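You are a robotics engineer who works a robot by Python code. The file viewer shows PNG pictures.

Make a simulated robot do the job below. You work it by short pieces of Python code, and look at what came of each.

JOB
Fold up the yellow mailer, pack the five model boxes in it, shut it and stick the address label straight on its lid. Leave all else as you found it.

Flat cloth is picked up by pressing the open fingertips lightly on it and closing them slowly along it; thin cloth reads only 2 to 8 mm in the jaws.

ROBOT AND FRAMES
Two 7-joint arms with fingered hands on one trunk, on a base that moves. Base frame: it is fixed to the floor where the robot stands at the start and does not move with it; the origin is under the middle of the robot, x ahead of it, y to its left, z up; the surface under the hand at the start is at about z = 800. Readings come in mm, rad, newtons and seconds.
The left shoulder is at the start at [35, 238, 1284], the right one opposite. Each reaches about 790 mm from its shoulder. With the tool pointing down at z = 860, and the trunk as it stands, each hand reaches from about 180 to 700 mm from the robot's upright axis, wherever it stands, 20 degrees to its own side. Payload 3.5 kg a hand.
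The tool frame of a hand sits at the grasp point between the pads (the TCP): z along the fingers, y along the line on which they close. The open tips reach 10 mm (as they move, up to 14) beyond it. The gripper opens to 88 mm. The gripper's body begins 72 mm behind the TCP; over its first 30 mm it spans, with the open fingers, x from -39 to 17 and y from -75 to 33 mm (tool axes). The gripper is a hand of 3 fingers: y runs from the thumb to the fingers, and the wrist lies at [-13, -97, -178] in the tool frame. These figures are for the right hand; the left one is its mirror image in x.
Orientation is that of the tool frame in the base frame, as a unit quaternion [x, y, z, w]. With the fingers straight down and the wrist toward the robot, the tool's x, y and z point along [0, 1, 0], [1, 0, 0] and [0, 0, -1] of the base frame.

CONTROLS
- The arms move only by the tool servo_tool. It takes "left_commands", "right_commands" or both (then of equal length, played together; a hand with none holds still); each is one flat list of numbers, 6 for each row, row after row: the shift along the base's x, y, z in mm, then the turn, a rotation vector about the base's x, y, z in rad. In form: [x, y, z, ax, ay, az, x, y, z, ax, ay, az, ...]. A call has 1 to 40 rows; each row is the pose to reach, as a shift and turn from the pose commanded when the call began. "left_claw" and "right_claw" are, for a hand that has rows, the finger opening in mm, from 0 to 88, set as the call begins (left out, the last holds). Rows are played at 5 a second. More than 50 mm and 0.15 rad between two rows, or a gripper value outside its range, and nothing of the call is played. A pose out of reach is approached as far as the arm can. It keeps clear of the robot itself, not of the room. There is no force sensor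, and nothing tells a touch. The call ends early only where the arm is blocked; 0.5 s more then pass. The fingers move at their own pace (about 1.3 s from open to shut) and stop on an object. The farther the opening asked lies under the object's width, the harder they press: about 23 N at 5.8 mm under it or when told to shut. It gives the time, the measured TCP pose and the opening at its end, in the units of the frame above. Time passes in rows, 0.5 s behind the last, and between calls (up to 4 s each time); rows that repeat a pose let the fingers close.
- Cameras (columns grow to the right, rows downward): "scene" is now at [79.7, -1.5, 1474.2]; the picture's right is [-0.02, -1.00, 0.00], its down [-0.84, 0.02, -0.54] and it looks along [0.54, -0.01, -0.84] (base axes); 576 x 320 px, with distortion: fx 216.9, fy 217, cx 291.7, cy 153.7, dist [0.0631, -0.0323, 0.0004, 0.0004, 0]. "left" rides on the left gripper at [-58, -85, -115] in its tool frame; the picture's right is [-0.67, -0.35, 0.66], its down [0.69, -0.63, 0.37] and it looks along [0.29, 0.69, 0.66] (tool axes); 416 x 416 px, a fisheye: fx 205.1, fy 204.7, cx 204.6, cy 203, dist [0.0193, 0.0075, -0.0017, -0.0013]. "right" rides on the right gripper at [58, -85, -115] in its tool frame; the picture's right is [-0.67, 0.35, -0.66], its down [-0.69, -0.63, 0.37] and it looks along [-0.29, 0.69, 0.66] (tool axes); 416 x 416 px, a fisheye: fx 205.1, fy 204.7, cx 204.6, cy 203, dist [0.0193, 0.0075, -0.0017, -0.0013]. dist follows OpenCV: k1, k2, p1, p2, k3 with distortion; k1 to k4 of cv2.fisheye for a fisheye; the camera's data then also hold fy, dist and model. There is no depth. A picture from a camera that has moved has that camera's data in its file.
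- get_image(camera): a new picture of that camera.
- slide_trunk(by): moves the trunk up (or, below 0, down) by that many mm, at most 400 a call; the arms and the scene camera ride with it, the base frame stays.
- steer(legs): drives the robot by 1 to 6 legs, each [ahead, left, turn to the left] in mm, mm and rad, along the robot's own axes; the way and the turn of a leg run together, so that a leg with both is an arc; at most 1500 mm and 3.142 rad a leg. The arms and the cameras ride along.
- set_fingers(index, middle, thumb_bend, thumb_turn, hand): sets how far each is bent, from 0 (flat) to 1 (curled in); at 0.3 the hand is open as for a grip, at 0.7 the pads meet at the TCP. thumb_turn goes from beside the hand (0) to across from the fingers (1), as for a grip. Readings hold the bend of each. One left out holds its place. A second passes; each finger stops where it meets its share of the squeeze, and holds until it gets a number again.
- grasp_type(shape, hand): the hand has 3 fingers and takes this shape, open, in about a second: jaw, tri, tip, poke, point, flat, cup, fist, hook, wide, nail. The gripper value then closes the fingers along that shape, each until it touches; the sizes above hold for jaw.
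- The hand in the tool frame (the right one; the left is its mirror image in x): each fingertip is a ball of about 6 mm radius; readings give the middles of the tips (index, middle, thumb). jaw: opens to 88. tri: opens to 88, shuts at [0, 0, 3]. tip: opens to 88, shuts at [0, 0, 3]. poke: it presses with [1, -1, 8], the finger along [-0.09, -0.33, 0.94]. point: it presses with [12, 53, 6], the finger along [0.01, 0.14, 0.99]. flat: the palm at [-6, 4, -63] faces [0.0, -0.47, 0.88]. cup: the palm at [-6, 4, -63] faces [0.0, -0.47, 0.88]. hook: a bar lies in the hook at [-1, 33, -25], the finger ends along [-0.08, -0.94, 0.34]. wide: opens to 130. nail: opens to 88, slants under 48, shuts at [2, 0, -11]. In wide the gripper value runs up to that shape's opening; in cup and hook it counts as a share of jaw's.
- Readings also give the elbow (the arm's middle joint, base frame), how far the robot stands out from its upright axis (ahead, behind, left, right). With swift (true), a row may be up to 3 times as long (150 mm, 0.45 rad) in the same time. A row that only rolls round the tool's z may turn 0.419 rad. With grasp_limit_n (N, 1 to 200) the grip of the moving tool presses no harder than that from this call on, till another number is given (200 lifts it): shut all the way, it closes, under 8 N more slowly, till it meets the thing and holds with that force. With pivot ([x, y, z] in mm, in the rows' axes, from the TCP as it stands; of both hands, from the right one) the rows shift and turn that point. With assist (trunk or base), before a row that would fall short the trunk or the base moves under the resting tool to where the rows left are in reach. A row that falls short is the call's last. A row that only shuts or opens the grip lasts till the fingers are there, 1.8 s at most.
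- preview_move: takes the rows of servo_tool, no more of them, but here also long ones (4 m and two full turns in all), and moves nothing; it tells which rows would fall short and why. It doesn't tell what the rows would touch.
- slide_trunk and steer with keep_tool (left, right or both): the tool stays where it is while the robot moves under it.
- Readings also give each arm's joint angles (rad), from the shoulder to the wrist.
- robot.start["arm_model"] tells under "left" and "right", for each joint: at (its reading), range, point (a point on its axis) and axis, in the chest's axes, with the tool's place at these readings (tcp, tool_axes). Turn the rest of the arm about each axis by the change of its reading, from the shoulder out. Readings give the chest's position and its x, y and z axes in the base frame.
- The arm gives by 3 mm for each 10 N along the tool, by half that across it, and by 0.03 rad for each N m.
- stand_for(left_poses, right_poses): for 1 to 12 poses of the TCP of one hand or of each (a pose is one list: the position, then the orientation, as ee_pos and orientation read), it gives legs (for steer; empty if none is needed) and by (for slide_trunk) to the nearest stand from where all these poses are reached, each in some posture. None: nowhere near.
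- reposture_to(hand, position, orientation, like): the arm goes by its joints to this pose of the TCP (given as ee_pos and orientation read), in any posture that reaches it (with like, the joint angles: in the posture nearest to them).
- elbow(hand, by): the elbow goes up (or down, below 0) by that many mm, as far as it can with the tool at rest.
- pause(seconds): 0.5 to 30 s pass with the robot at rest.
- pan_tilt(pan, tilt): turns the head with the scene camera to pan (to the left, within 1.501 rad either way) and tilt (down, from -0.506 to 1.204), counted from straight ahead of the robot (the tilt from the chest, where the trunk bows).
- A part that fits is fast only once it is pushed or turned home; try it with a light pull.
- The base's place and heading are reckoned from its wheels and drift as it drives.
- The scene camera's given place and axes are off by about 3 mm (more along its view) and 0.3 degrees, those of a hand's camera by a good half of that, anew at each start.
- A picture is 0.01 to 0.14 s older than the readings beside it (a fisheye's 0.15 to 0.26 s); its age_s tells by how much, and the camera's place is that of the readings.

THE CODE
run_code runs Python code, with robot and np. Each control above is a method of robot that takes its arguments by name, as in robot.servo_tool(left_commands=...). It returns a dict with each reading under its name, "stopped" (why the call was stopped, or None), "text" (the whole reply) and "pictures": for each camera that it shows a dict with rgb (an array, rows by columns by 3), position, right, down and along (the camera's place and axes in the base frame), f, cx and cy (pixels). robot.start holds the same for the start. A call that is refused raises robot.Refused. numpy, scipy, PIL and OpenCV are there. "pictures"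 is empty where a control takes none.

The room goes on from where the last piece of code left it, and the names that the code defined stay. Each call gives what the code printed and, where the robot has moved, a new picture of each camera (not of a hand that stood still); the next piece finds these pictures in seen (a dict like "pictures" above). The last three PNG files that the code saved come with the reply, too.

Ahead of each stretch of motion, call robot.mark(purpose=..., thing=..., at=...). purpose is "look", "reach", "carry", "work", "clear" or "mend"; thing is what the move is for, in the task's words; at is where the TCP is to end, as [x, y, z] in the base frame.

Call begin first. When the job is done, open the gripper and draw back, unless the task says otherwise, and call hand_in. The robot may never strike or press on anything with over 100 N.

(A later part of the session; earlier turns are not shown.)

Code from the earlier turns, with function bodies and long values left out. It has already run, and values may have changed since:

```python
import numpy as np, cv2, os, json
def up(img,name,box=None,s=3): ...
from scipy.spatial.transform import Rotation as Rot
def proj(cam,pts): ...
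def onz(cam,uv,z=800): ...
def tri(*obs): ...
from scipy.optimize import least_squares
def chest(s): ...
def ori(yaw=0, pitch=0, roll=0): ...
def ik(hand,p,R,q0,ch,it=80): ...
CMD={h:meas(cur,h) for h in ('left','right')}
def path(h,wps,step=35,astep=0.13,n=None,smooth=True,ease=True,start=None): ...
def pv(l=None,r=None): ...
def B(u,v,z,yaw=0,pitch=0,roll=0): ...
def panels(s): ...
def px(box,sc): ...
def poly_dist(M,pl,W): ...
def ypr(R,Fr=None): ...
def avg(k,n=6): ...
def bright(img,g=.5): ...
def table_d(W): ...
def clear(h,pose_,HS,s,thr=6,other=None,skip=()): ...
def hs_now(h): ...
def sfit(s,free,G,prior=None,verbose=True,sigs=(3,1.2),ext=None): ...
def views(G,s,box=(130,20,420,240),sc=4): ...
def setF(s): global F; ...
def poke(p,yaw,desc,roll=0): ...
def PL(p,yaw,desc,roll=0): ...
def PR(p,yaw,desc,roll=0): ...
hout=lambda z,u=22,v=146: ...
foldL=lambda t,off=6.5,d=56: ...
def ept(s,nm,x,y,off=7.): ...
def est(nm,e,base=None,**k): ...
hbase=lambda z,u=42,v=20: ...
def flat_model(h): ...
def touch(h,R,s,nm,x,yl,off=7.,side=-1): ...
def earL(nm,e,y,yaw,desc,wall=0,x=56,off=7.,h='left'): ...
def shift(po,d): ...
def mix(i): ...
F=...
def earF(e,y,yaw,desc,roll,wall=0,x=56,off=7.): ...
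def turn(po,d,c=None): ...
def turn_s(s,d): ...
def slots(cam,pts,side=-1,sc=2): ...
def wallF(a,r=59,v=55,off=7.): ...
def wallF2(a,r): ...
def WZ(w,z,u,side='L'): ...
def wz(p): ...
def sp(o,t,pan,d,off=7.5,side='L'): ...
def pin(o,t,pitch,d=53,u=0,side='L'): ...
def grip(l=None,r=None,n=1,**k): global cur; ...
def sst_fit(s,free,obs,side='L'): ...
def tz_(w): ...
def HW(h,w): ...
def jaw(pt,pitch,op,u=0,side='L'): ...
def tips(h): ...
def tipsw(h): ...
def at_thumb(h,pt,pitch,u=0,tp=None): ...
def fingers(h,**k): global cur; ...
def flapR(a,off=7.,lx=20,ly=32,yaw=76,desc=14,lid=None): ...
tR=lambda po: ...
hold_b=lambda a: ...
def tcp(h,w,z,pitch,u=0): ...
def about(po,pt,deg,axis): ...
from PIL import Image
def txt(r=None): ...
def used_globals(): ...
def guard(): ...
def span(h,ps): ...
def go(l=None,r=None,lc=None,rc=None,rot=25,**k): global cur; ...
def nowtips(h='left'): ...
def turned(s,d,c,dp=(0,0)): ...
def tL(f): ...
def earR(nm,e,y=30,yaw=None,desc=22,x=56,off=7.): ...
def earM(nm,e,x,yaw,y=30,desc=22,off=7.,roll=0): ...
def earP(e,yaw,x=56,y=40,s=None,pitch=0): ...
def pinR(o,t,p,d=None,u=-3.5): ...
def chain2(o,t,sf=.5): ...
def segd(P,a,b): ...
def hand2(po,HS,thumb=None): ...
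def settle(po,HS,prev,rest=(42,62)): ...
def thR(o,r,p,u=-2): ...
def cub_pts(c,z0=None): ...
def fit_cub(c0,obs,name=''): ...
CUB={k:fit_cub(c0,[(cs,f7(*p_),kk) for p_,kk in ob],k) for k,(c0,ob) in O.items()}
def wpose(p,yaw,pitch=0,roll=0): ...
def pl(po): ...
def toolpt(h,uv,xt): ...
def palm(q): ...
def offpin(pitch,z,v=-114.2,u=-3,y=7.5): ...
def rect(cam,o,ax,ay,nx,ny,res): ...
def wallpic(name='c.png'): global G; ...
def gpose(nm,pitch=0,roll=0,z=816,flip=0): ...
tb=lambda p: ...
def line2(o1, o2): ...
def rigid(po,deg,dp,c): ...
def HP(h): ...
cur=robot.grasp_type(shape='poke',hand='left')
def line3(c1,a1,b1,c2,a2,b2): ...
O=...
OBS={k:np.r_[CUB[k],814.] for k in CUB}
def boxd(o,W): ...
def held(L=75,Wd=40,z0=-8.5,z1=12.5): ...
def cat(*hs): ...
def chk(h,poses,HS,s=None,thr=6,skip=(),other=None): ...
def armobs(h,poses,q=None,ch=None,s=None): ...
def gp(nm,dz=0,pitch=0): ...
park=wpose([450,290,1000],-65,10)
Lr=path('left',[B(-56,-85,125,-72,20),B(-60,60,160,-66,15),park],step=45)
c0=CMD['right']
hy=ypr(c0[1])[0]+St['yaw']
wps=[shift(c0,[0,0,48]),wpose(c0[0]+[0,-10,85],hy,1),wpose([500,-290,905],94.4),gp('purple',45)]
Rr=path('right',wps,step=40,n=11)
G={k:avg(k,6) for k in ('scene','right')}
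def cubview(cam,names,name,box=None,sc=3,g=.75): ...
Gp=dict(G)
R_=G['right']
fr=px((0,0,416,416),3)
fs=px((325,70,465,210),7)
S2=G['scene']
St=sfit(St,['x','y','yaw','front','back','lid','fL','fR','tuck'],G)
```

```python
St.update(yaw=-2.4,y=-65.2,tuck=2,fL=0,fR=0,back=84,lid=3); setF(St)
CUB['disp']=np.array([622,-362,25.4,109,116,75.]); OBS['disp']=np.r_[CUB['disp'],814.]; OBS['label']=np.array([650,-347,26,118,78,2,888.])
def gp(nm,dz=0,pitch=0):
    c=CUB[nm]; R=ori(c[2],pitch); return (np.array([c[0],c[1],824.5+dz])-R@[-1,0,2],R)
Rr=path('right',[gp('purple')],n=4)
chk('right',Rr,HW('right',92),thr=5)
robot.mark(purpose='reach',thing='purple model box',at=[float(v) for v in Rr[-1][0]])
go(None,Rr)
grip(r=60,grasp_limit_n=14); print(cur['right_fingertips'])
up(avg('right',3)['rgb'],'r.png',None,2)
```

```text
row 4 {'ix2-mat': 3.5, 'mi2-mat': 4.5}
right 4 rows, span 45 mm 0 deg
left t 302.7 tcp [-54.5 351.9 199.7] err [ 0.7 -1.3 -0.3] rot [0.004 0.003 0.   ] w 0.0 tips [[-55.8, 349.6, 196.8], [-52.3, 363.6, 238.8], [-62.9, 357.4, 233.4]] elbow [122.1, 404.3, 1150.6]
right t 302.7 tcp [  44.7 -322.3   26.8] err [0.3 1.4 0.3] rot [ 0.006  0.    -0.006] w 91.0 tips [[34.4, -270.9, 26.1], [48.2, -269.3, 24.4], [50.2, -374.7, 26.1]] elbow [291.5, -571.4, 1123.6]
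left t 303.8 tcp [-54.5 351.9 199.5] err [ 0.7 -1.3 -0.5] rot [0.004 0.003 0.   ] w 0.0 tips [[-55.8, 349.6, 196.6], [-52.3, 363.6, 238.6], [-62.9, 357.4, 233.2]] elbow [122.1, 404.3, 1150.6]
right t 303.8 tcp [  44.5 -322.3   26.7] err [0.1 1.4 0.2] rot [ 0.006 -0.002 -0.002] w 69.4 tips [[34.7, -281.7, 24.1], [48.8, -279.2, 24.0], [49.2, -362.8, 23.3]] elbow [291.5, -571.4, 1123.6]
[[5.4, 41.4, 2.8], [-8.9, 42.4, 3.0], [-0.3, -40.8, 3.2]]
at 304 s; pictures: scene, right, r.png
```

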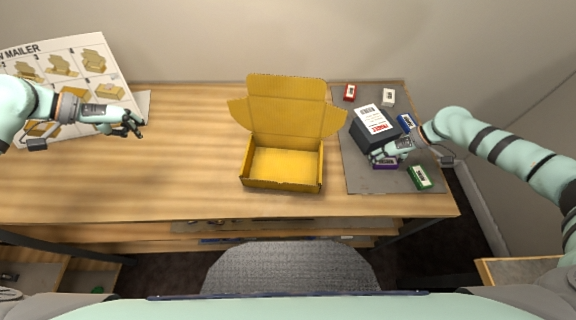

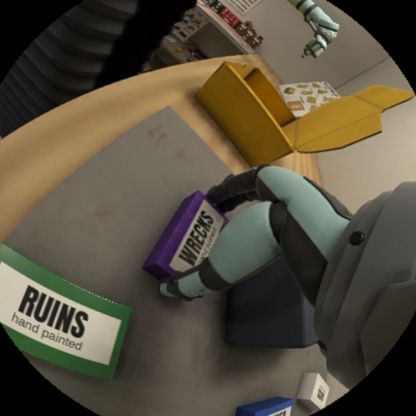

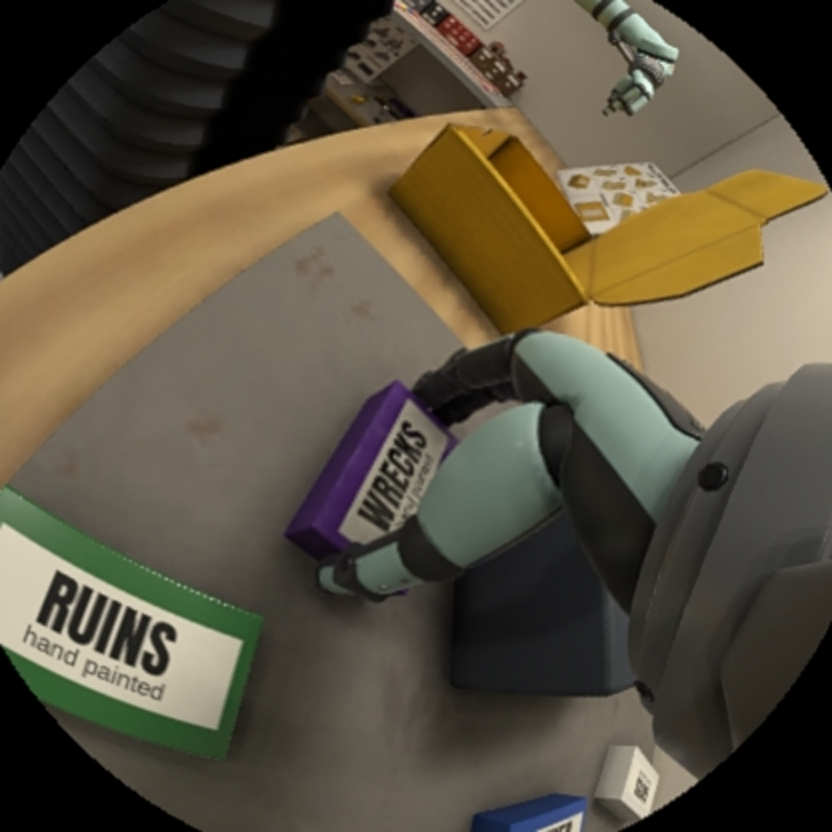

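```python
def pp_(v,dz=0,u=2,z0=803.):
    R=F.ori(0,0,0); return (F.w([u,v,z0-800+10.5+dz])-R@[-1,0,2],R)
HB=cat(HW('right',72),held(73,40,-8.5,12.5))
wps=[gp('purple',32),wpose([505,-355,897],72),wpose([482,-245,922],36),(pp_(-72,95,-3)[0],ori(2)),pp_(-64.5,45),pp_(-64.5,0.3)]
Rr=path('right',wps,step=42,astep=.14)
chk('right',Rr,HB,thr=8,skip=('purple',)); armobs('right',Rr); pv(None,Rr); print(len(Rr))
```

```text
row 16 {'BOX-base+': 0.3, 'mi2-base+': 3.3, 'ix2-base+': 3.3, 'BOX-table': 3.3, 'th2-base+': 4.3, 'mi2-table': 6.3}
right arm {'table': (144, 16), 'err': (0, 16), 'near': (325, 9), 'far': (-490, 1), 'disp': (109, 1), 'label': (126, 1), 'lid': (136, 16), 'fL': (211, 16), 'fR': (138, 16), 'tuck': (138, 15)} end elbow [ 324. -414. 1030.] [ 0.7   0.43 -1.2   1.71  0.64 -1.74  2.04]
preview: every row is in reach
right fingertips at the last pose, as now bent (base frame): [[531.0, -125.0, 814.0], [531.0, -139.0, 814.0], [449.0, -126.0, 814.0]]
16
at 304 s; pictures: scene
```

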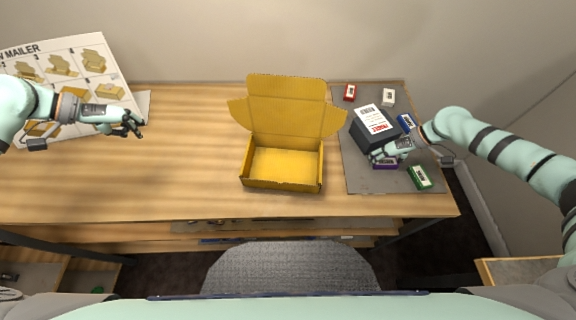

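```python
robot.mark(purpose='carry',thing='purple model box',at=[float(v) for v in Rr[-1][0]])
go(None,Rr,rot=100); print(cur['right_joint angles'])
G={k:avg(k,4) for k in ('scene','right','left')}
def placed(nm,v,u=2,z0=803.):
    c=F.w([u,v,0]); OBS[nm]=np.array([c[0],c[1],St['yaw'],73,39.5,21,z0])
placed('purple',-64.5)
cubview(G['right'],['purple'],'r.png',sc=2); cubview(G['scene'],['purple'],'s.png',(220,110,360,220),7)
```

```text
right 16 rows, span 270 mm 96 deg
left t 307.4 tcp [-53.7 351.6 199.7] err [ 1.5 -1.6 -0.3] rot [0.004 0.003 0.   ] w 0.0 tips [[-55.0, 349.2, 196.8], [-51.5, 363.2, 238.8], [-62.1, 357.1, 233.4]] elbow [122.1, 404.3, 1150.6]
right t 307.4 tcp [  1.2 -62.   18. ] err [-0.8  1.5  2.2] rot [-0.003 -0.009 -0.001] w 68.9 tips [[42.6, -56.6, 15.5], [42.3, -71.7, 15.3], [-38.5, -62.4, 14.6]] elbow [316.4, -409.6, 1023.1]
[0.661, 0.408, -1.157, 1.723, 0.611, -1.77, 2.004]
at 307 s; pictures: scene, right, r.png, s.png
```

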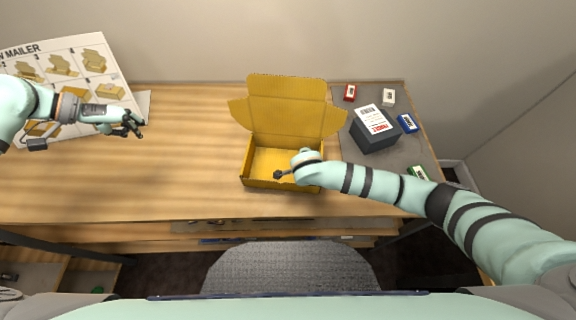

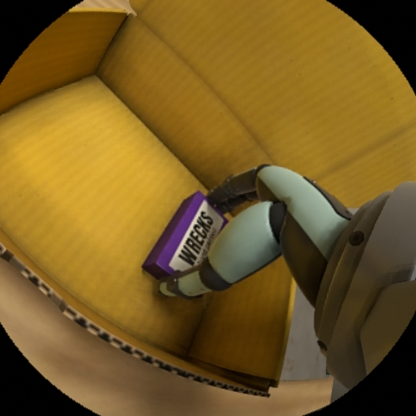

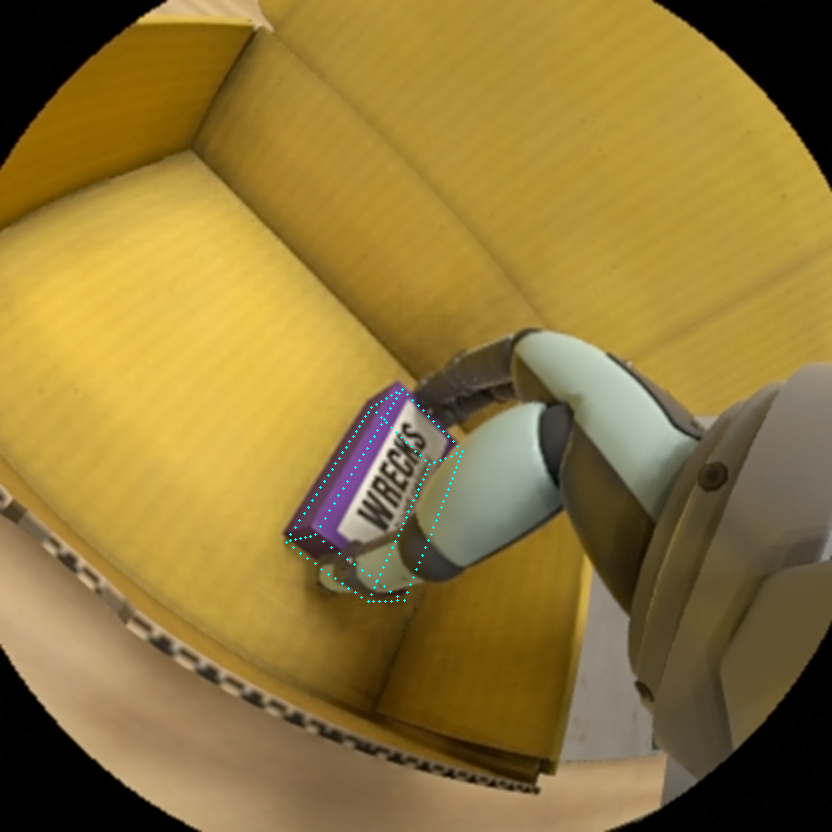

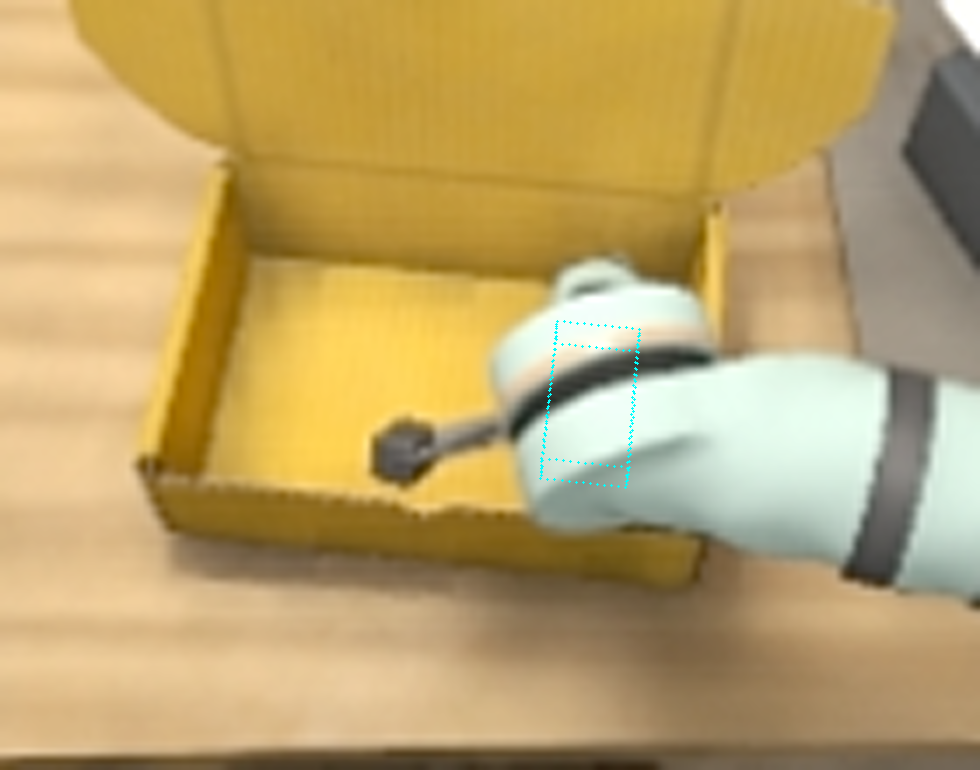

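```python
R_=G['right']; f2_=px((0,0,416,416),2)
for nm,p,z in (('back-left floor',(190,150),803),('front-right floor',(375,715),803),('left floor',(3,230),803),('back floor',(415,378),803),('right floor',(413,610),803),('left top inner',(250,28),876),('right top outer',(555,772),876),('right top outer2',(583,560),876),('front top',(537,788),875),('front top2',(3,497),875)):
    print(nm,F.l(onz(R_,f2_(*p),z)).round(1))
o=[(R_,f2_(398,381),(1,1,1)),(R_,f2_(457,443),(1,-1,1)),(R_,f2_(284,533),(-1,1,0)),(R_,f2_(310,527),(-1,1,1))]
def fit_xy(nm,o,z0):
    c=OBS[nm]
    r=least_squares(lambda x:np.concatenate([proj(cam,cub_pts(np.r_[x,c[3:6]],z0)[k])-uv for cam,uv,k in o]),c[:3]); print(nm,r.x.round(1),F.l([*r.x[:2],800]).round(1),'res',np.abs(r.fun).max().round(1)); OBS[nm]=np.r_[r.x,c[3:6],z0]
fit_xy('purple',o,803)
```

```text
back-left floor [ 72.8 112.3   3. ]
front-right floor [ -72.4 -108.4    3. ]
left floor [-30.4 110.1   3. ]
back floor [ 74.6 -55.9   3. ]
right floor [ -26.6 -105.9    3. ]
left top inner [ 65.4 109.9  76. ]
right top outer [ -77.3 -113.2   76. ]
right top outer2 [ -13.3 -106.5   76. ]
front top [ -82.5 -108.    75. ]
front top2 [-83.5  12.5  75. ]
purple [ 491.4 -126.8   -1.6] [  3.6 -61.5   0. ] res 0.8
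at 307 s; pictures: none, as the robot has not moved
```

```python
wps=[shift(CMD['right'],[0,0,50]),(F.w([-2,-82,105]),ori(0)),wpose([480,-330,905],10),gp('green',42),gp('green')]
Rr=[CMD['right']]+path('right',wps,step=45)
chk('right',Rr[1:],HW('right',90),thr=5); armobs('right',Rr); t=pv(None,Rr); print(len(Rr))
```

```text
row 14 {'ix2-mat': 3.0, 'mi2-mat': 4.0, 'th2-mat': 5.0}
right arm {'table': (144, 1), 'err': (0, 15), 'near': (315, 9), 'far': (-430, 1), 'disp': (188, 1), 'label': (215, 1), 'lid': (136, 1), 'fL': (212, 1), 'fR': (138, 1), 'tuck': (138, 2)} end elbow [ 196. -639. 1185.] [ 0.27  1.41 -0.94  1.82  0.68 -0.43  0.97]
preview: every row is in reach
right fingertips at the last pose, as now bent (base frame): [[516.0, -470.0, 825.0], [520.0, -484.0, 825.0], [440.0, -498.0, 824.0]]
15
at 307 s; pictures: scene
```

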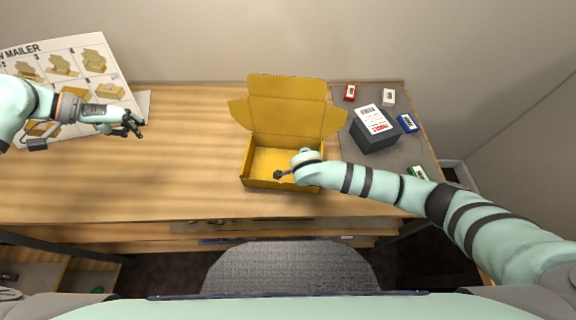

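```python
robot.mark(purpose='clear',thing='purple model box',at=[float(v) for v in CMD['right'][0]])
grip(r=90)
Rr=Rr[1:]
robot.mark(purpose='reach',thing='green model box',at=[float(v) for v in Rr[-1][0]])
go(None,Rr); print(cur['right_joint angles'])
G={k:avg(k,4) for k in ('scene','right')}
cubview(G['right'],['green','blue'],'r.png',sc=2); cubview(G['scene'],['purple','blue','white','red'],'s.png',(220,70,460,220),5)
```

```text
left t 308.8 tcp [-53.3 351.7 199.5] err [ 1.9 -1.5 -0.5] rot [0.004 0.003 0.   ] w 0.0 tips [[-54.6, 349.3, 196.6], [-51.1, 363.3, 238.6], [-61.7, 357.2, 233.2]] elbow [122.1, 404.3, 1150.6]
right t 308.8 tcp [  1.7 -61.7  17.4] err [-0.3  1.8  1.6] rot [-0.003 -0.006  0.002] w 90.4 tips [[50.7, -56.3, 17.5], [52.2, -71.0, 14.9], [-49.5, -62.1, 15.3]] elbow [314.1, -412.1, 1023.9]
right 14 rows, span 362 mm 19 deg
left t 312.0 tcp [-53.  351.6 199.6] err [ 2.2 -1.6 -0.4] rot [0.006 0.003 0.002] w 0.0 tips [[-54.3, 349.2, 196.7], [-50.8, 363.2, 238.7], [-61.3, 357.0, 233.3]] elbow [120.4, 404.8, 1145.6]
right t 312.0 tcp [   5.5 -421.9   28.1] err [-0.1  0.6  1.6] rot [ 0.002 -0.001  0.   ] w 90.4 tips [[50.1, -400.8, 28.0], [56.2, -414.2, 25.4], [-42.8, -439.1, 26.2]] elbow [195.6, -642.9, 1189.4]
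[0.251, 1.428, -0.918, 1.852, 0.672, -0.44, 0.983]
at 312 s; pictures: scene, right, r.png, s.png
```

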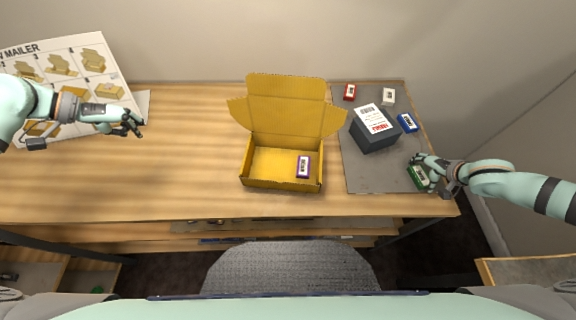

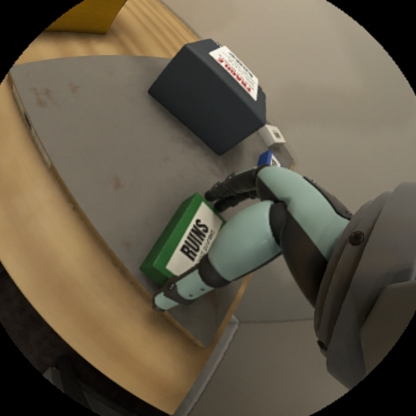

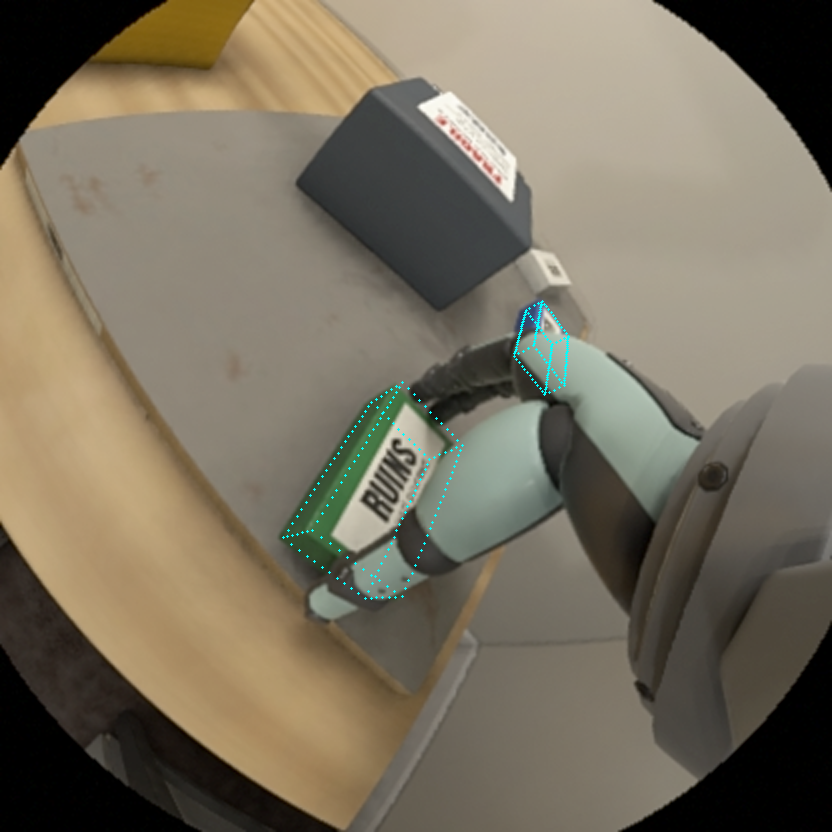

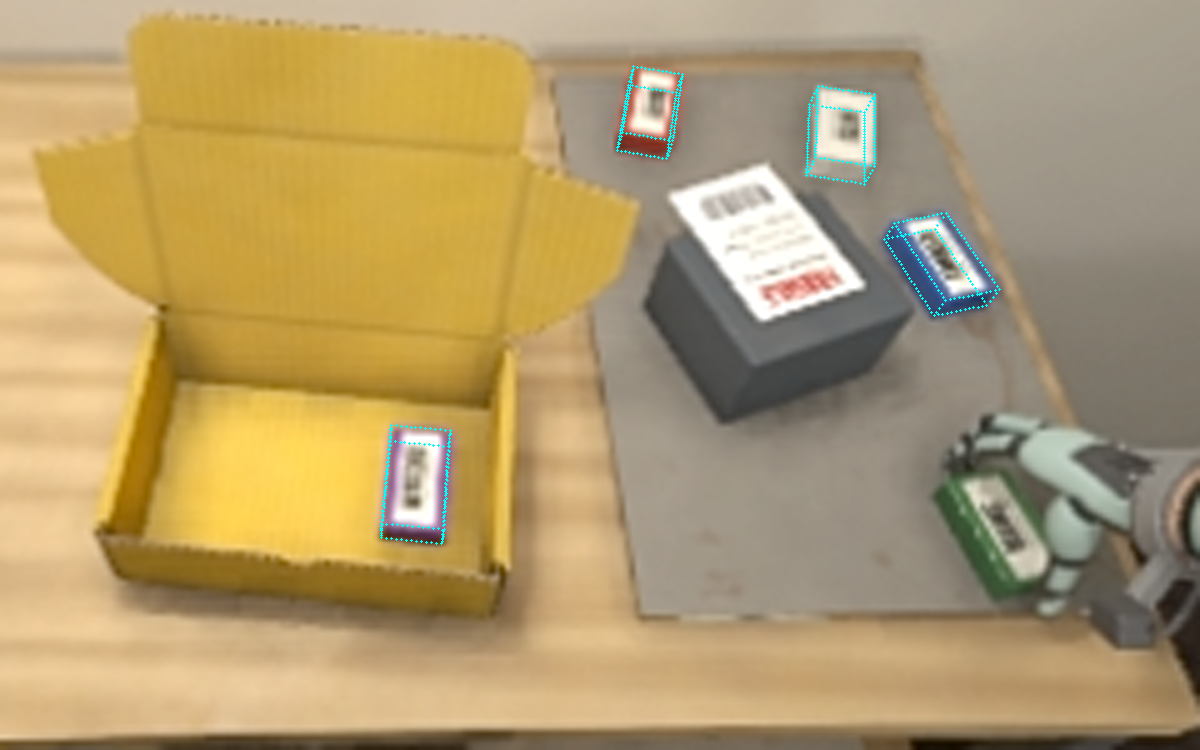

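```python
Gg=dict(G)
grip(r=60,grasp_limit_n=14); print(cur['right_fingertips']); assert 64<cur['right_grip_width']<76
wps=[gp('green',32),wpose([478,-420,893],13),wpose([482,-245,915],4),pp_(-32,92,0),pp_(-21.5,45),pp_(-21.5,1)]
Rr=path('right',wps,step=45,astep=.14)
chk('right',Rr,HB,thr=5,skip=('green',)); armobs('right',Rr); t=pv(None,Rr); assert 'short' not in t
robot.mark(purpose='carry',thing='green model box',at=[float(v) for v in Rr[-1][0]])
go(None,Rr); placed('green',-18.5,3.5)
G={k:avg(k,4) for k in ('right',)}
cubview(G['right'],['green','purple'],'r.png',sc=2)
```

```text
left t 313.3 tcp [-53.  351.8 199.5] err [ 2.2 -1.4 -0.5] rot [0.004 0.003 0.002] w 0.0 tips [[-54.3, 349.4, 196.6], [-50.8, 363.5, 238.6], [-61.4, 357.3, 233.2]] elbow [120.4, 404.8, 1145.6]
right t 313.3 tcp [   5.5 -421.7   28.4] err [-0.1  0.8  1.9] rot [ 0.001 -0.003 -0.003] w 73.9 tips [[43.2, -403.2, 24.4], [48.4, -416.0, 23.9], [-33.4, -435.8, 25.0]] elbow [195.6, -642.9, 1189.4]
[[5.2, 41.7, 4.1], [-8.6, 42.4, 4.6], [-0.6, -41.4, 3.3]]
  row 13 {'BOX-purple': 1.3}
  row 14 {'BOX-purple': 0.8, 'BOX-base+': 1.0, 'ix2-base+': 4.0, 'mi2-base+': 4.0, 'BOX-table': 4.0}
right arm {'table': (144, 14), 'err': (0, 14), 'near': (307, 6), 'far': (-452, 14), 'disp': (192, 14), 'label': (219, 14), 'lid': (136, 14), 'fL': (183, 14), 'fR': (147, 14), 'tuck': (138, 13)} end elbow [ 330. -373. 1026.] [ 0.74  0.29 -1.2   1.59  0.65 -1.77  2.05]
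preview: every row is in reach
right fingertips at the last pose, as now bent (base frame): [[533.0, -82.0, 814.0], [533.0, -96.0, 814.0], [450.0, -83.0, 814.0]]
right 14 rows, span 404 mm 19 deg
left t 316.6 tcp [-54.2 352.9 198.3] err [ 1.  -0.3 -1.7] rot [0.004 0.003 0.002] w 0.0 tips [[-55.4, 350.6, 195.4], [-52.0, 364.6, 237.4], [-62.5, 358.4, 232.0]] elbow [122.9, 405.1, 1146.7]
right t 316.6 tcp [  1.1 -19.5  18.4] err [-0.9  1.   1.9] rot [-0.003 -0.006 -0.003] w 73.5 tips [[42.8, -14.4, 14.5], [43.5, -28.2, 14.1], [-40.3, -19.9, 14.9]] elbow [329.1, -372.0, 1028.0]
at 317 s; pictures: scene, right, r.png
```

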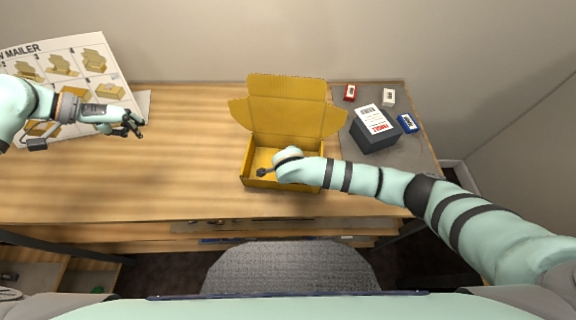

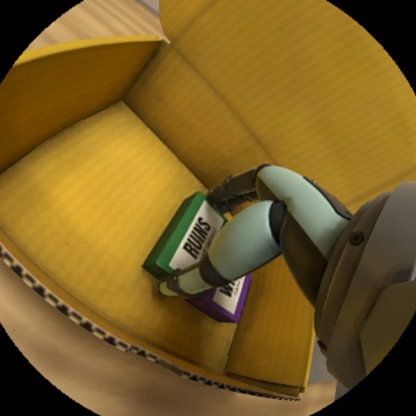

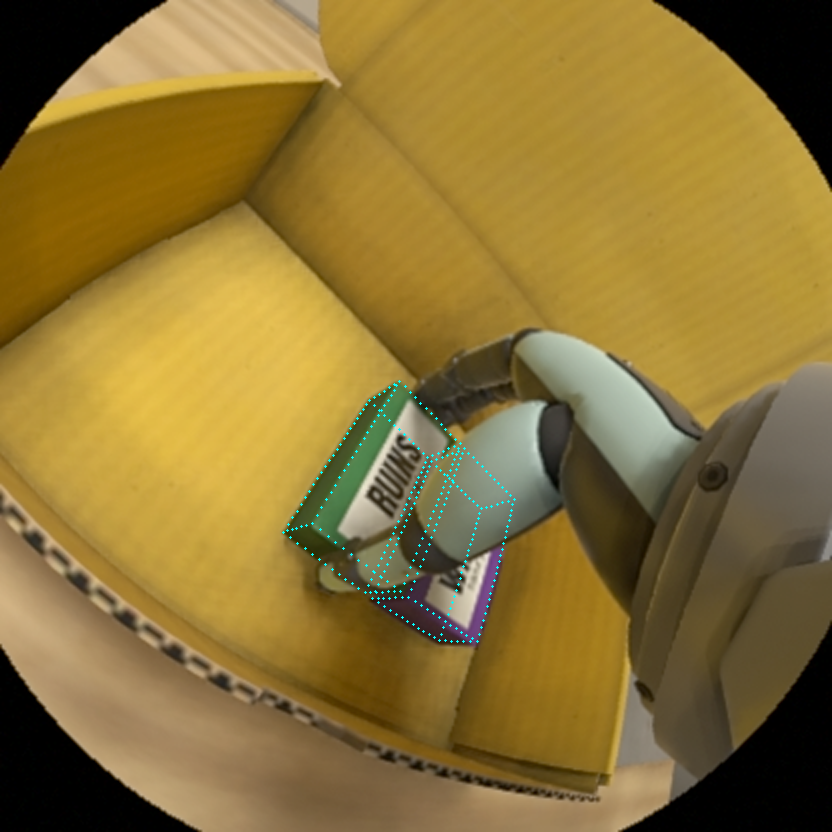

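```python
fr=px((0,0,416,416),3)
for k in ('blue','white','red'): OBS[k][3:6]=[73,39.5,21]
fit_xy('blue',O['blue']+[(Gp['right'],fr(623,1205),(-1,1,1)),(Gp['right'],fr(773,1183),(1,1,1)),(Gp['right'],fr(607,1187),(-1,1,0)),(Gp['right'],fr(740,1177),(1,1,0))]*2,814)
fit_xy('white',O['white']+[(Gp['right'],fr(862,1120),(-1,1,1)),(Gp['right'],fr(838,1200),(-1,-1,1)),(Gp['right'],fr(806,1177),(-1,-1,0)),(Gp['right'],fr(832,1118),(-1,1,0)),(Gp['right'],fr(888,1230),(1,-1,1))],814)
fit_xy('red',O['red'],814)
for k in ('blue','white','red'): CUB[k]=OBS[k][:6].copy()
wps=[shift(CMD['right'],[0,0,50]),(F.w([-2,-40,108]),ori(0)),wpose([485,-250,930],6),wpose([560,-430,935],14),gp('blue',60),gp('blue')]
Rr=path('right',wps,step=45)
chk('right',Rr,HW('right',90),thr=8); armobs('right',Rr); t=pv(None,Rr); print(len(Rr))
```

```text
blue [ 687.8 -494.7   18.8] [ 215.2 -420.9    0. ] res 6.1
white [ 817.  -445.    -9.8] [ 342.3 -365.8    0. ] res 2.8
red [ 836.3 -298.3   -9.6] [ 355.4 -218.4    0. ] res 0.7
  row 1 {'ix2-green': 8.0}
  row 19 {'ix2-mat': 3.0, 'mi2-mat': 4.0, 'th2-mat': 5.0, 'th1-blue': 5.9, 'th2-blue': 6.8, 'mi2-blue': 7.0}
right arm {'table': (154, 19), 'err': (0, 19), 'near': (309, 8), 'far': (-566, 19), 'disp': (104, 19), 'label': (125, 19), 'lid': (137, 1), 'fL': (184, 1), 'fR': (147, 1), 'tuck': (138, 2)} end elbow [ 334. -523. 1113.] [ 0.77  0.86 -0.82  0.77  1.73 -0.7  -0.29]
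preview: every row is in reach
right fingertips at the last pose, as now bent (base frame): [[725.0, -475.0, 824.0], [730.0, -488.0, 824.0], [649.0, -506.0, 824.0]]
19
at 317 s; pictures: scene
```

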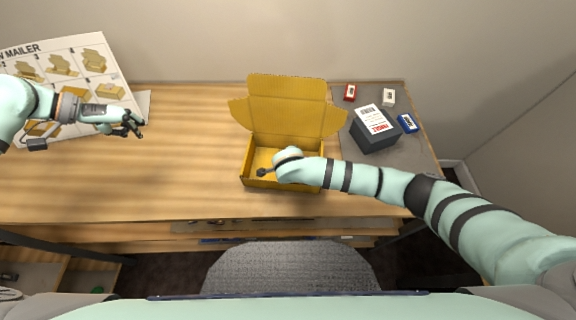

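```python
OBS['blue'][:2]=[691,-495.5]; CUB['blue']=OBS['blue'][:6].copy()
robot.mark(purpose='clear',thing='green model box',at=[float(v) for v in CMD['right'][0]])
grip(r=90)
wps=[shift(CMD['right'],[0,0,50]),(F.w([-2,-40,108]),ori(0)),wpose([485,-250,930],6),wpose([560,-425,930],14),gp('blue',40)]
Rr=path('right',wps,step=46)
chk('right',Rr,HW('right',90),thr=8)
robot.mark(purpose='reach',thing='blue model box',at=[float(v) for v in gp('blue')[0]])
go(None,Rr)
G={k:avg(k,6) for k in ('scene','right')}; Gb=dict(G)
cubview(G['right'],['blue','white','red','label'],'r.png',sc=3)
```

```text
left t 318.6 tcp [-53.7 352.9 198.2] err [ 1.5 -0.3 -1.8] rot [0.004 0.003 0.002] w 0.0 tips [[-54.9, 350.5, 195.3], [-51.5, 364.5, 237.3], [-62.0, 358.4, 231.9]] elbow [122.9, 405.1, 1146.7]
right t 318.6 tcp [  2.9 -20.5  18.1] err [0.9 0.  1.6] rot [-0.001 -0.004 -0.003] w 89.9 tips [[52.9, -16.1, 16.1], [54.3, -30.2, 15.3], [-48.8, -20.0, 16.5]] elbow [330.2, -372.8, 1026.9]
right 15 rows, span 457 mm 21 deg
left t 322.7 tcp [-54.  352.6 198.4] err [ 1.2 -0.5 -1.6] rot [0.004 0.003 0.002] w 0.0 tips [[-55.2, 350.3, 195.5], [-51.8, 364.3, 237.5], [-62.3, 358.1, 232.1]] elbow [119.2, 406.7, 1148.5]
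right t 322.7 tcp [ 218.4 -419.8   66.4] err [ 0.3  0.8 -0.1] rot [-0.002 -0.006 -0.003] w 89.9 tips [[263.5, -397.6, 64.4], [269.8, -410.2, 63.7], [170.1, -438.1, 64.7]] elbow [326.3, -547.4, 1134.2]
at 323 s; pictures: scene, right, r.png
```

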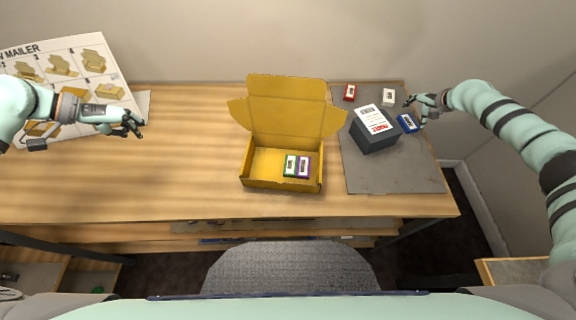

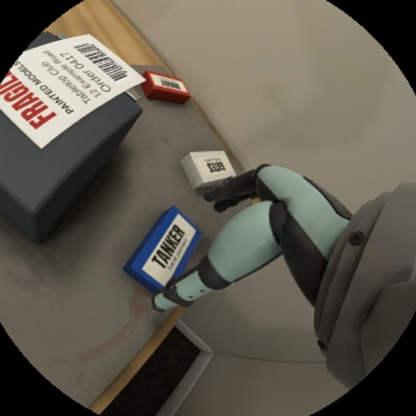

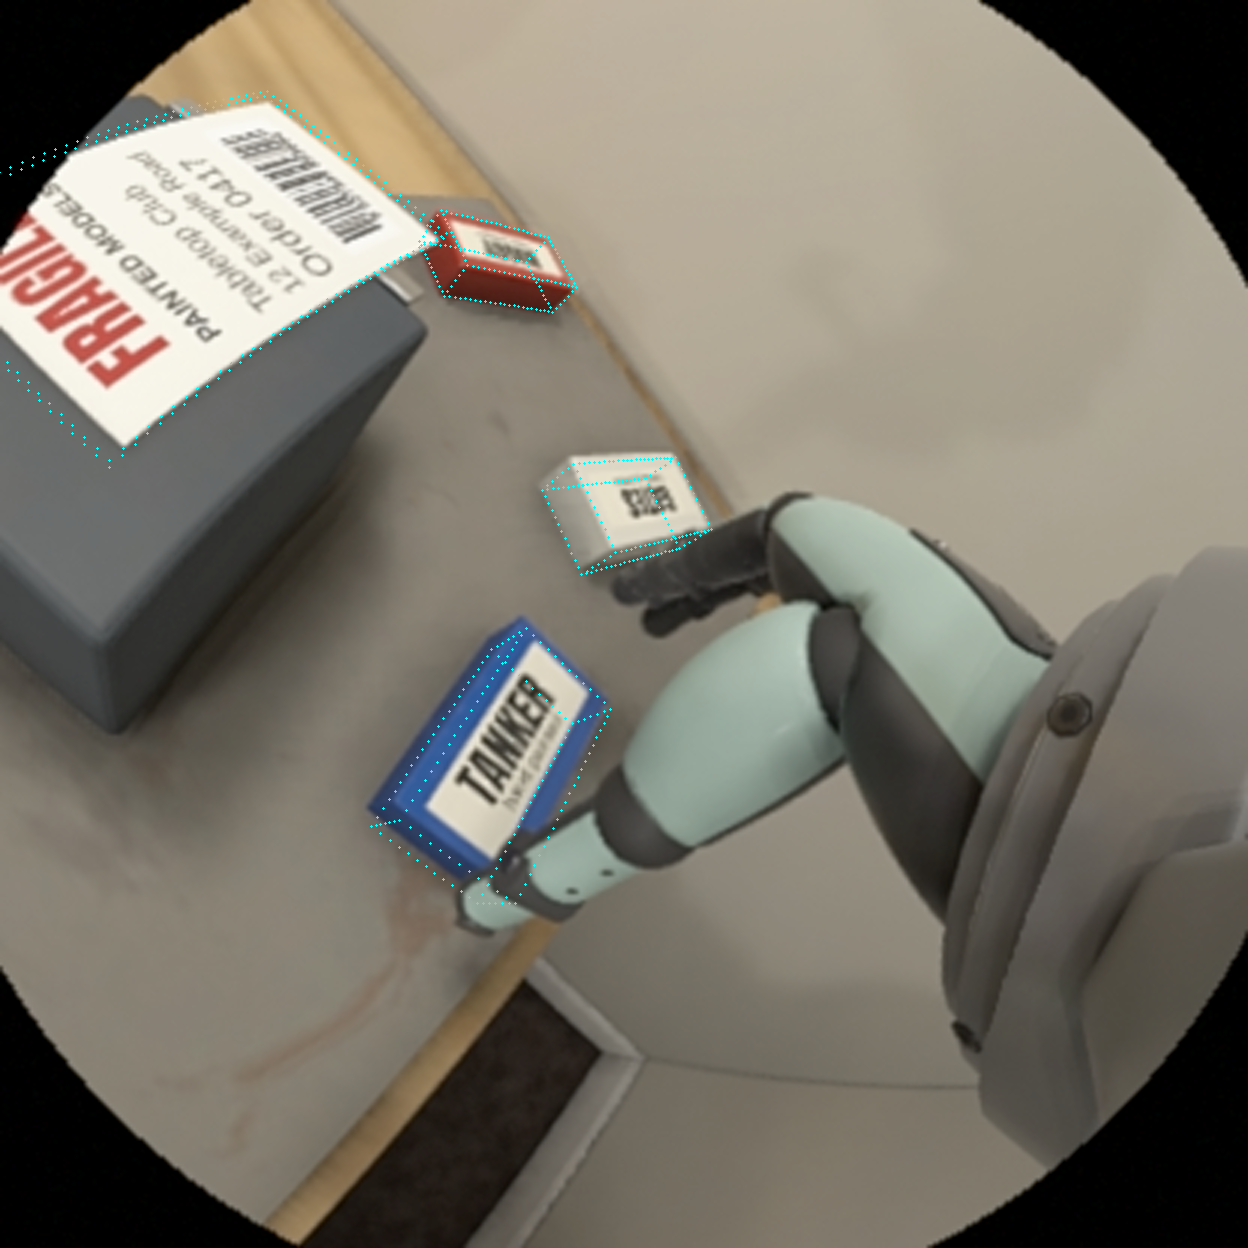

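```python
R_=G['right']
fit_xy('blue',[(R_,fr(522,617),(1,1,1)),(R_,fr(607,697),(1,-1,1)),(R_,fr(388,800),(-1,1,1)),(R_,fr(368,806),(-1,1,0)),(R_,fr(492,632),(1,1,0))],814)
fit_xy('white',[(R_,fr(572,456),(-1,1,1)),(R_,fr(675,453),(1,1,1)),(R_,fr(611,548),(-1,-1,1)),(R_,fr(541,488),(-1,1,0)),(R_,fr(581,575),(-1,-1,0))]+O['white'],814)
for k in ('blue','white'): CUB[k]=OBS[k][:6].copy()
g_=gp('blue'); g_=(g_[0]-g_[1]@[1.2,0,0],g_[1])
Rr=path('right',[g_],n=3,ease=False); Rr=[Rr[0],(Rr[1][0]+[0,0,-4],Rr[1][1]),Rr[2]]
chk('right',Rr,HW('right',90),thr=4); t=pv(None,Rr); assert 'short' not in t
go(None,Rr)
grip(r=60,grasp_limit_n=14); print(cur['right_fingertips']); assert 64<cur['right_grip_width']<76
wps=[gp('blue',40),wpose([640,-490,905],16),wpose([530,-420,935],10),wpose([482,-230,935],3),pp_(5,98,0),pp_(21.5,45),pp_(21.5,1)]
Rr=path('right',wps,step=46,astep=.14)
chk('right',Rr,HB,thr=8,skip=('blue',)); armobs('right',Rr); t=pv(None,Rr)
cubview(avg('right',3),['blue'],'r.png',sc=2)
```

```text
blue [ 692.5 -490.9   17.7] [ 219.8 -416.9    0. ] res 1.6
white [ 817.5 -443.6   -9.8] [ 342.7 -364.3    0. ] res 1.4
  row 3 {'ix2-mat': 3.0, 'mi2-mat': 4.0}
preview: every row is in reach
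right fingertips at the last pose, as now bent (base frame): [[739.0, -470.0, 826.0], [744.0, -484.0, 825.0], [644.0, -506.0, 826.0]]
right 3 rows, span 40 mm 1 deg
left t 324.3 tcp [-54.  352.6 198.4] err [ 1.2 -0.5 -1.6] rot [0.004 0.003 0.002] w 0.0 tips [[-55.2, 350.3, 195.5], [-51.8, 364.3, 237.5], [-62.3, 358.1, 232.1]] elbow [119.2, 406.7, 1148.5]
right t 324.3 tcp [ 220.  -414.8   28.3] err [0.1 2.3 1.8] rot [ 0.002 -0.001  0.002] w 89.9 tips [[265.4, -393.1, 26.2], [271.5, -405.9, 25.4], [171.4, -432.3, 26.8]] elbow [336.5, -523.6, 1113.6]
left t 325.6 tcp [-54.  352.6 198.4] err [ 1.2 -0.5 -1.6] rot [0.004 0.003 0.002] w 0.0 tips [[-55.2, 350.3, 195.5], [-51.8, 364.3, 237.5], [-62.3, 358.1, 232.1]] elbow [119.2, 406.7, 1148.5]
right t 325.6 tcp [ 220.  -415.    28.2] err [0.1 2.1 1.7] rot [ 0.002 -0.001  0.002] w 74.3 tips [[255.4, -396.1, 23.9], [261.4, -408.6, 25.6], [179.8, -429.5, 24.5]] elbow [336.5, -523.6, 1113.6]
[[5.5, 39.7, 4.4], [-8.3, 41.0, 2.7], [0.2, -42.8, 3.6]]
  row 17 {'BOX-green': 2.0}
  row 18 {'BOX-base+': 1.0, 'BOX-green': 1.2, 'mi2-base+': 4.0, 'ix2-base+': 4.0, 'BOX-table': 4.0, 'th2-base+': 5.0}
right arm {'table': (144, 18), 'err': (0, 18), 'near': (305, 10), 'far': (-556, 1), 'disp': (119, 1), 'label': (137, 1), 'lid': (136, 18), 'fL': (160, 18), 'fR': (150, 17), 'tuck': (138, 17)} end elbow [ 346. -330. 1045.] [ 0.86  0.18 -1.29  1.44  0.71 -1.74  2.13]
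preview: every row is in reach
right fingertips at the last pose, as now bent (base frame): [[533.0, -39.0, 814.0], [534.0, -53.0, 815.0], [451.0, -40.0, 814.0]]
at 326 s; pictures: scene, right, r.png
```

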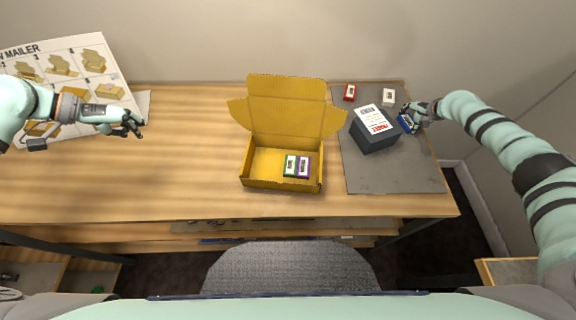

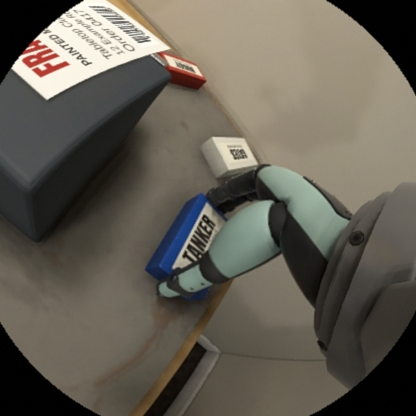

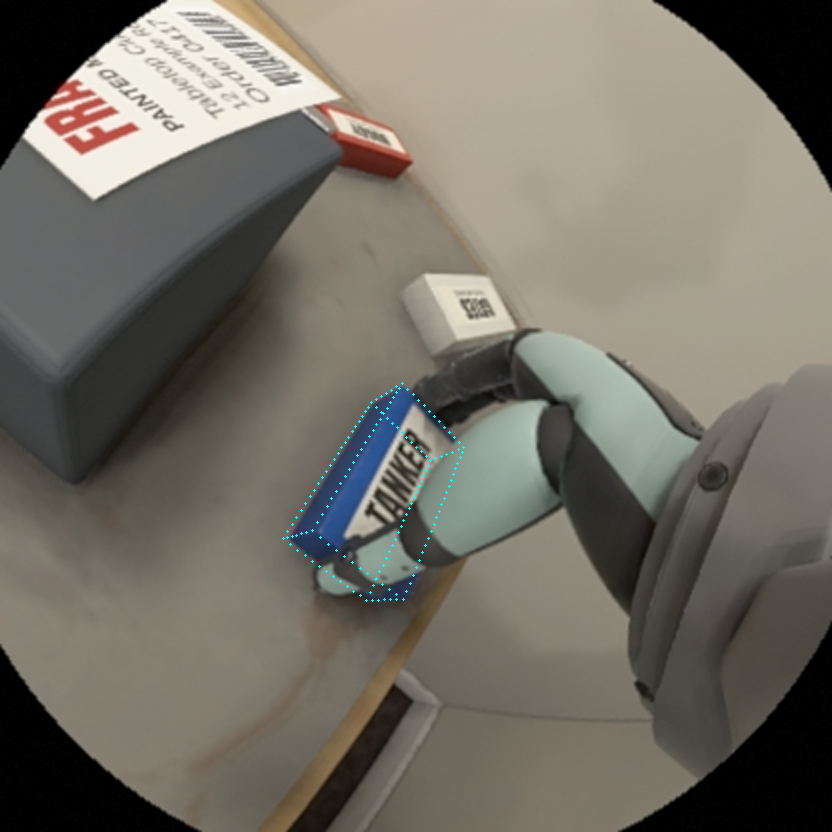

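```python
Gb2={'right':avg('right',6)}
wps[-2:]=[pp_(23.5,45),pp_(23.5,1)]
Rr=path('right',wps,step=46,astep=.14)
robot.mark(purpose='carry',thing='blue model box',at=[float(v) for v in Rr[-1][0]])
go(None,Rr); placed('blue',24.5,3)
G={k:avg(k,4) for k in ('right',)}
cubview(G['right'],['green','blue'],'r.png',sc=2)
```

```text
right 18 rows, span 493 mm 20 deg
left t 329.7 tcp [-52.9 352.6 198.5] err [ 2.3 -0.6 -1.5] rot [0.004 0.003 0.002] w 0.0 tips [[-54.1, 350.2, 195.6], [-50.7, 364.3, 237.6], [-61.2, 358.1, 232.2]] elbow [118.8, 401.0, 1145.1]
right t 329.7 tcp [ 1.4 25.1 19.7] err [-0.6  0.6  3.2] rot [-0.006 -0.     0.002] w 76.0 tips [[41.1, 30.6, 15.3], [42.2, 16.8, 15.5], [-41.4, 25.2, 16.1]] elbow [344.5, -328.7, 1041.1]
at 330 s; pictures: scene, right, r.png
```

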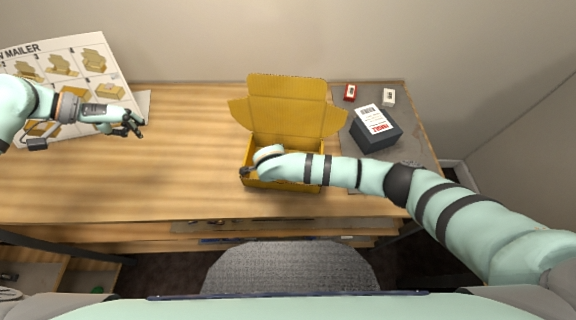

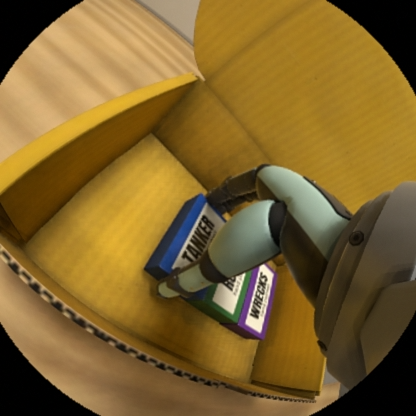

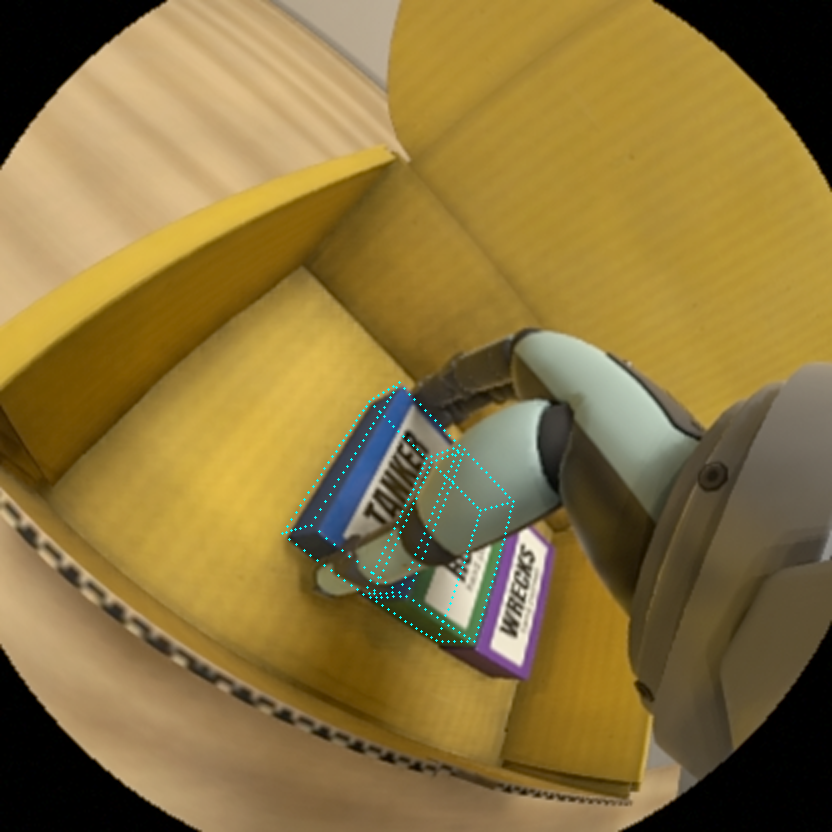

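```python
robot.mark(purpose='clear',thing='blue model box',at=[float(v) for v in CMD['right'][0]])
grip(r=90)
wps=[shift(CMD['right'],[0,0,50]),(F.w([-2,5,108]),ori(-2)),wpose([485,-240,932],-2),wpose([570,-410,932],-5),wpose([700,-455,915],-8)]
Rr=path('right',wps,step=46)
chk('right',Rr,HW('right',90),thr=8); armobs('right',Rr); t=pv(None,Rr); assert 'short' not in t
robot.mark(purpose='reach',thing='white model box',at=[float(v) for v in gp('white')[0]])
go(None,Rr)
G={k:avg(k,6) for k in ('scene','right')}; Gw=dict(G)
cubview(G['right'],['white','red','label'],'r.png',sc=3)
print('desk corner',[onz(G['scene'],np.array([476,258.]),z).round(0) for z in (700,750,800)])
```

```text
left t 330.8 tcp [-52.6 352.5 198.3] err [ 2.5 -0.7 -1.7] rot [0.004 0.003 0.002] w 0.0 tips [[-53.9, 350.1, 195.4], [-50.5, 364.2, 237.4], [-61.0, 358.0, 232.0]] elbow [118.8, 401.0, 1145.1]
right t 330.8 tcp [ 1.  24.8 17.9] err [-1.   0.3  1.4] rot [-0.004  0.001  0.002] w 90.4 tips [[49.0, 30.9, 14.1], [51.4, 15.4, 15.2], [-50.6, 23.8, 16.7]] elbow [345.8, -328.2, 1044.6]
right arm {'table': (165, 1), 'err': (0, 16), 'near': (310, 8), 'far': (-511, 16), 'disp': (157, 16), 'label': (160, 16), 'lid': (137, 1), 'fL': (160, 1), 'fR': (151, 1), 'tuck': (138, 1)} end elbow [ 335. -545. 1147.] [ 0.82  0.98 -0.84  1.24  1.1  -1.05  1.03]
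preview: every row is in reach
right fingertips at the last pose, as now bent (base frame): [[747.0, -456.0, 913.0], [748.0, -470.0, 913.0], [649.0, -447.0, 916.0]]
right 16 rows, span 473 mm 6 deg
left t 335.2 tcp [-53.4 352.8 198.3] err [ 1.8 -0.4 -1.7] rot [0.004 0.003 0.002] w 0.0 tips [[-54.6, 350.4, 195.4], [-51.2, 364.5, 237.4], [-61.7, 358.3, 232.0]] elbow [118.8, 401.0, 1145.1]
right t 335.2 tcp [ 227.8 -380.5  115.2] err [2.  0.2 0.2] rot [-0.003 -0.003 -0.   ] w 91.5 tips [[278.9, -381.1, 113.1], [277.0, -394.9, 112.7], [177.2, -375.6, 114.2]] elbow [333.6, -547.2, 1142.1]
desk corner [array([ 278., -667.,  700.]), array([ 270., -629.,  750.]), array([ 261., -592.,  800.])]
at 335 s; pictures: scene, right, r.png
```

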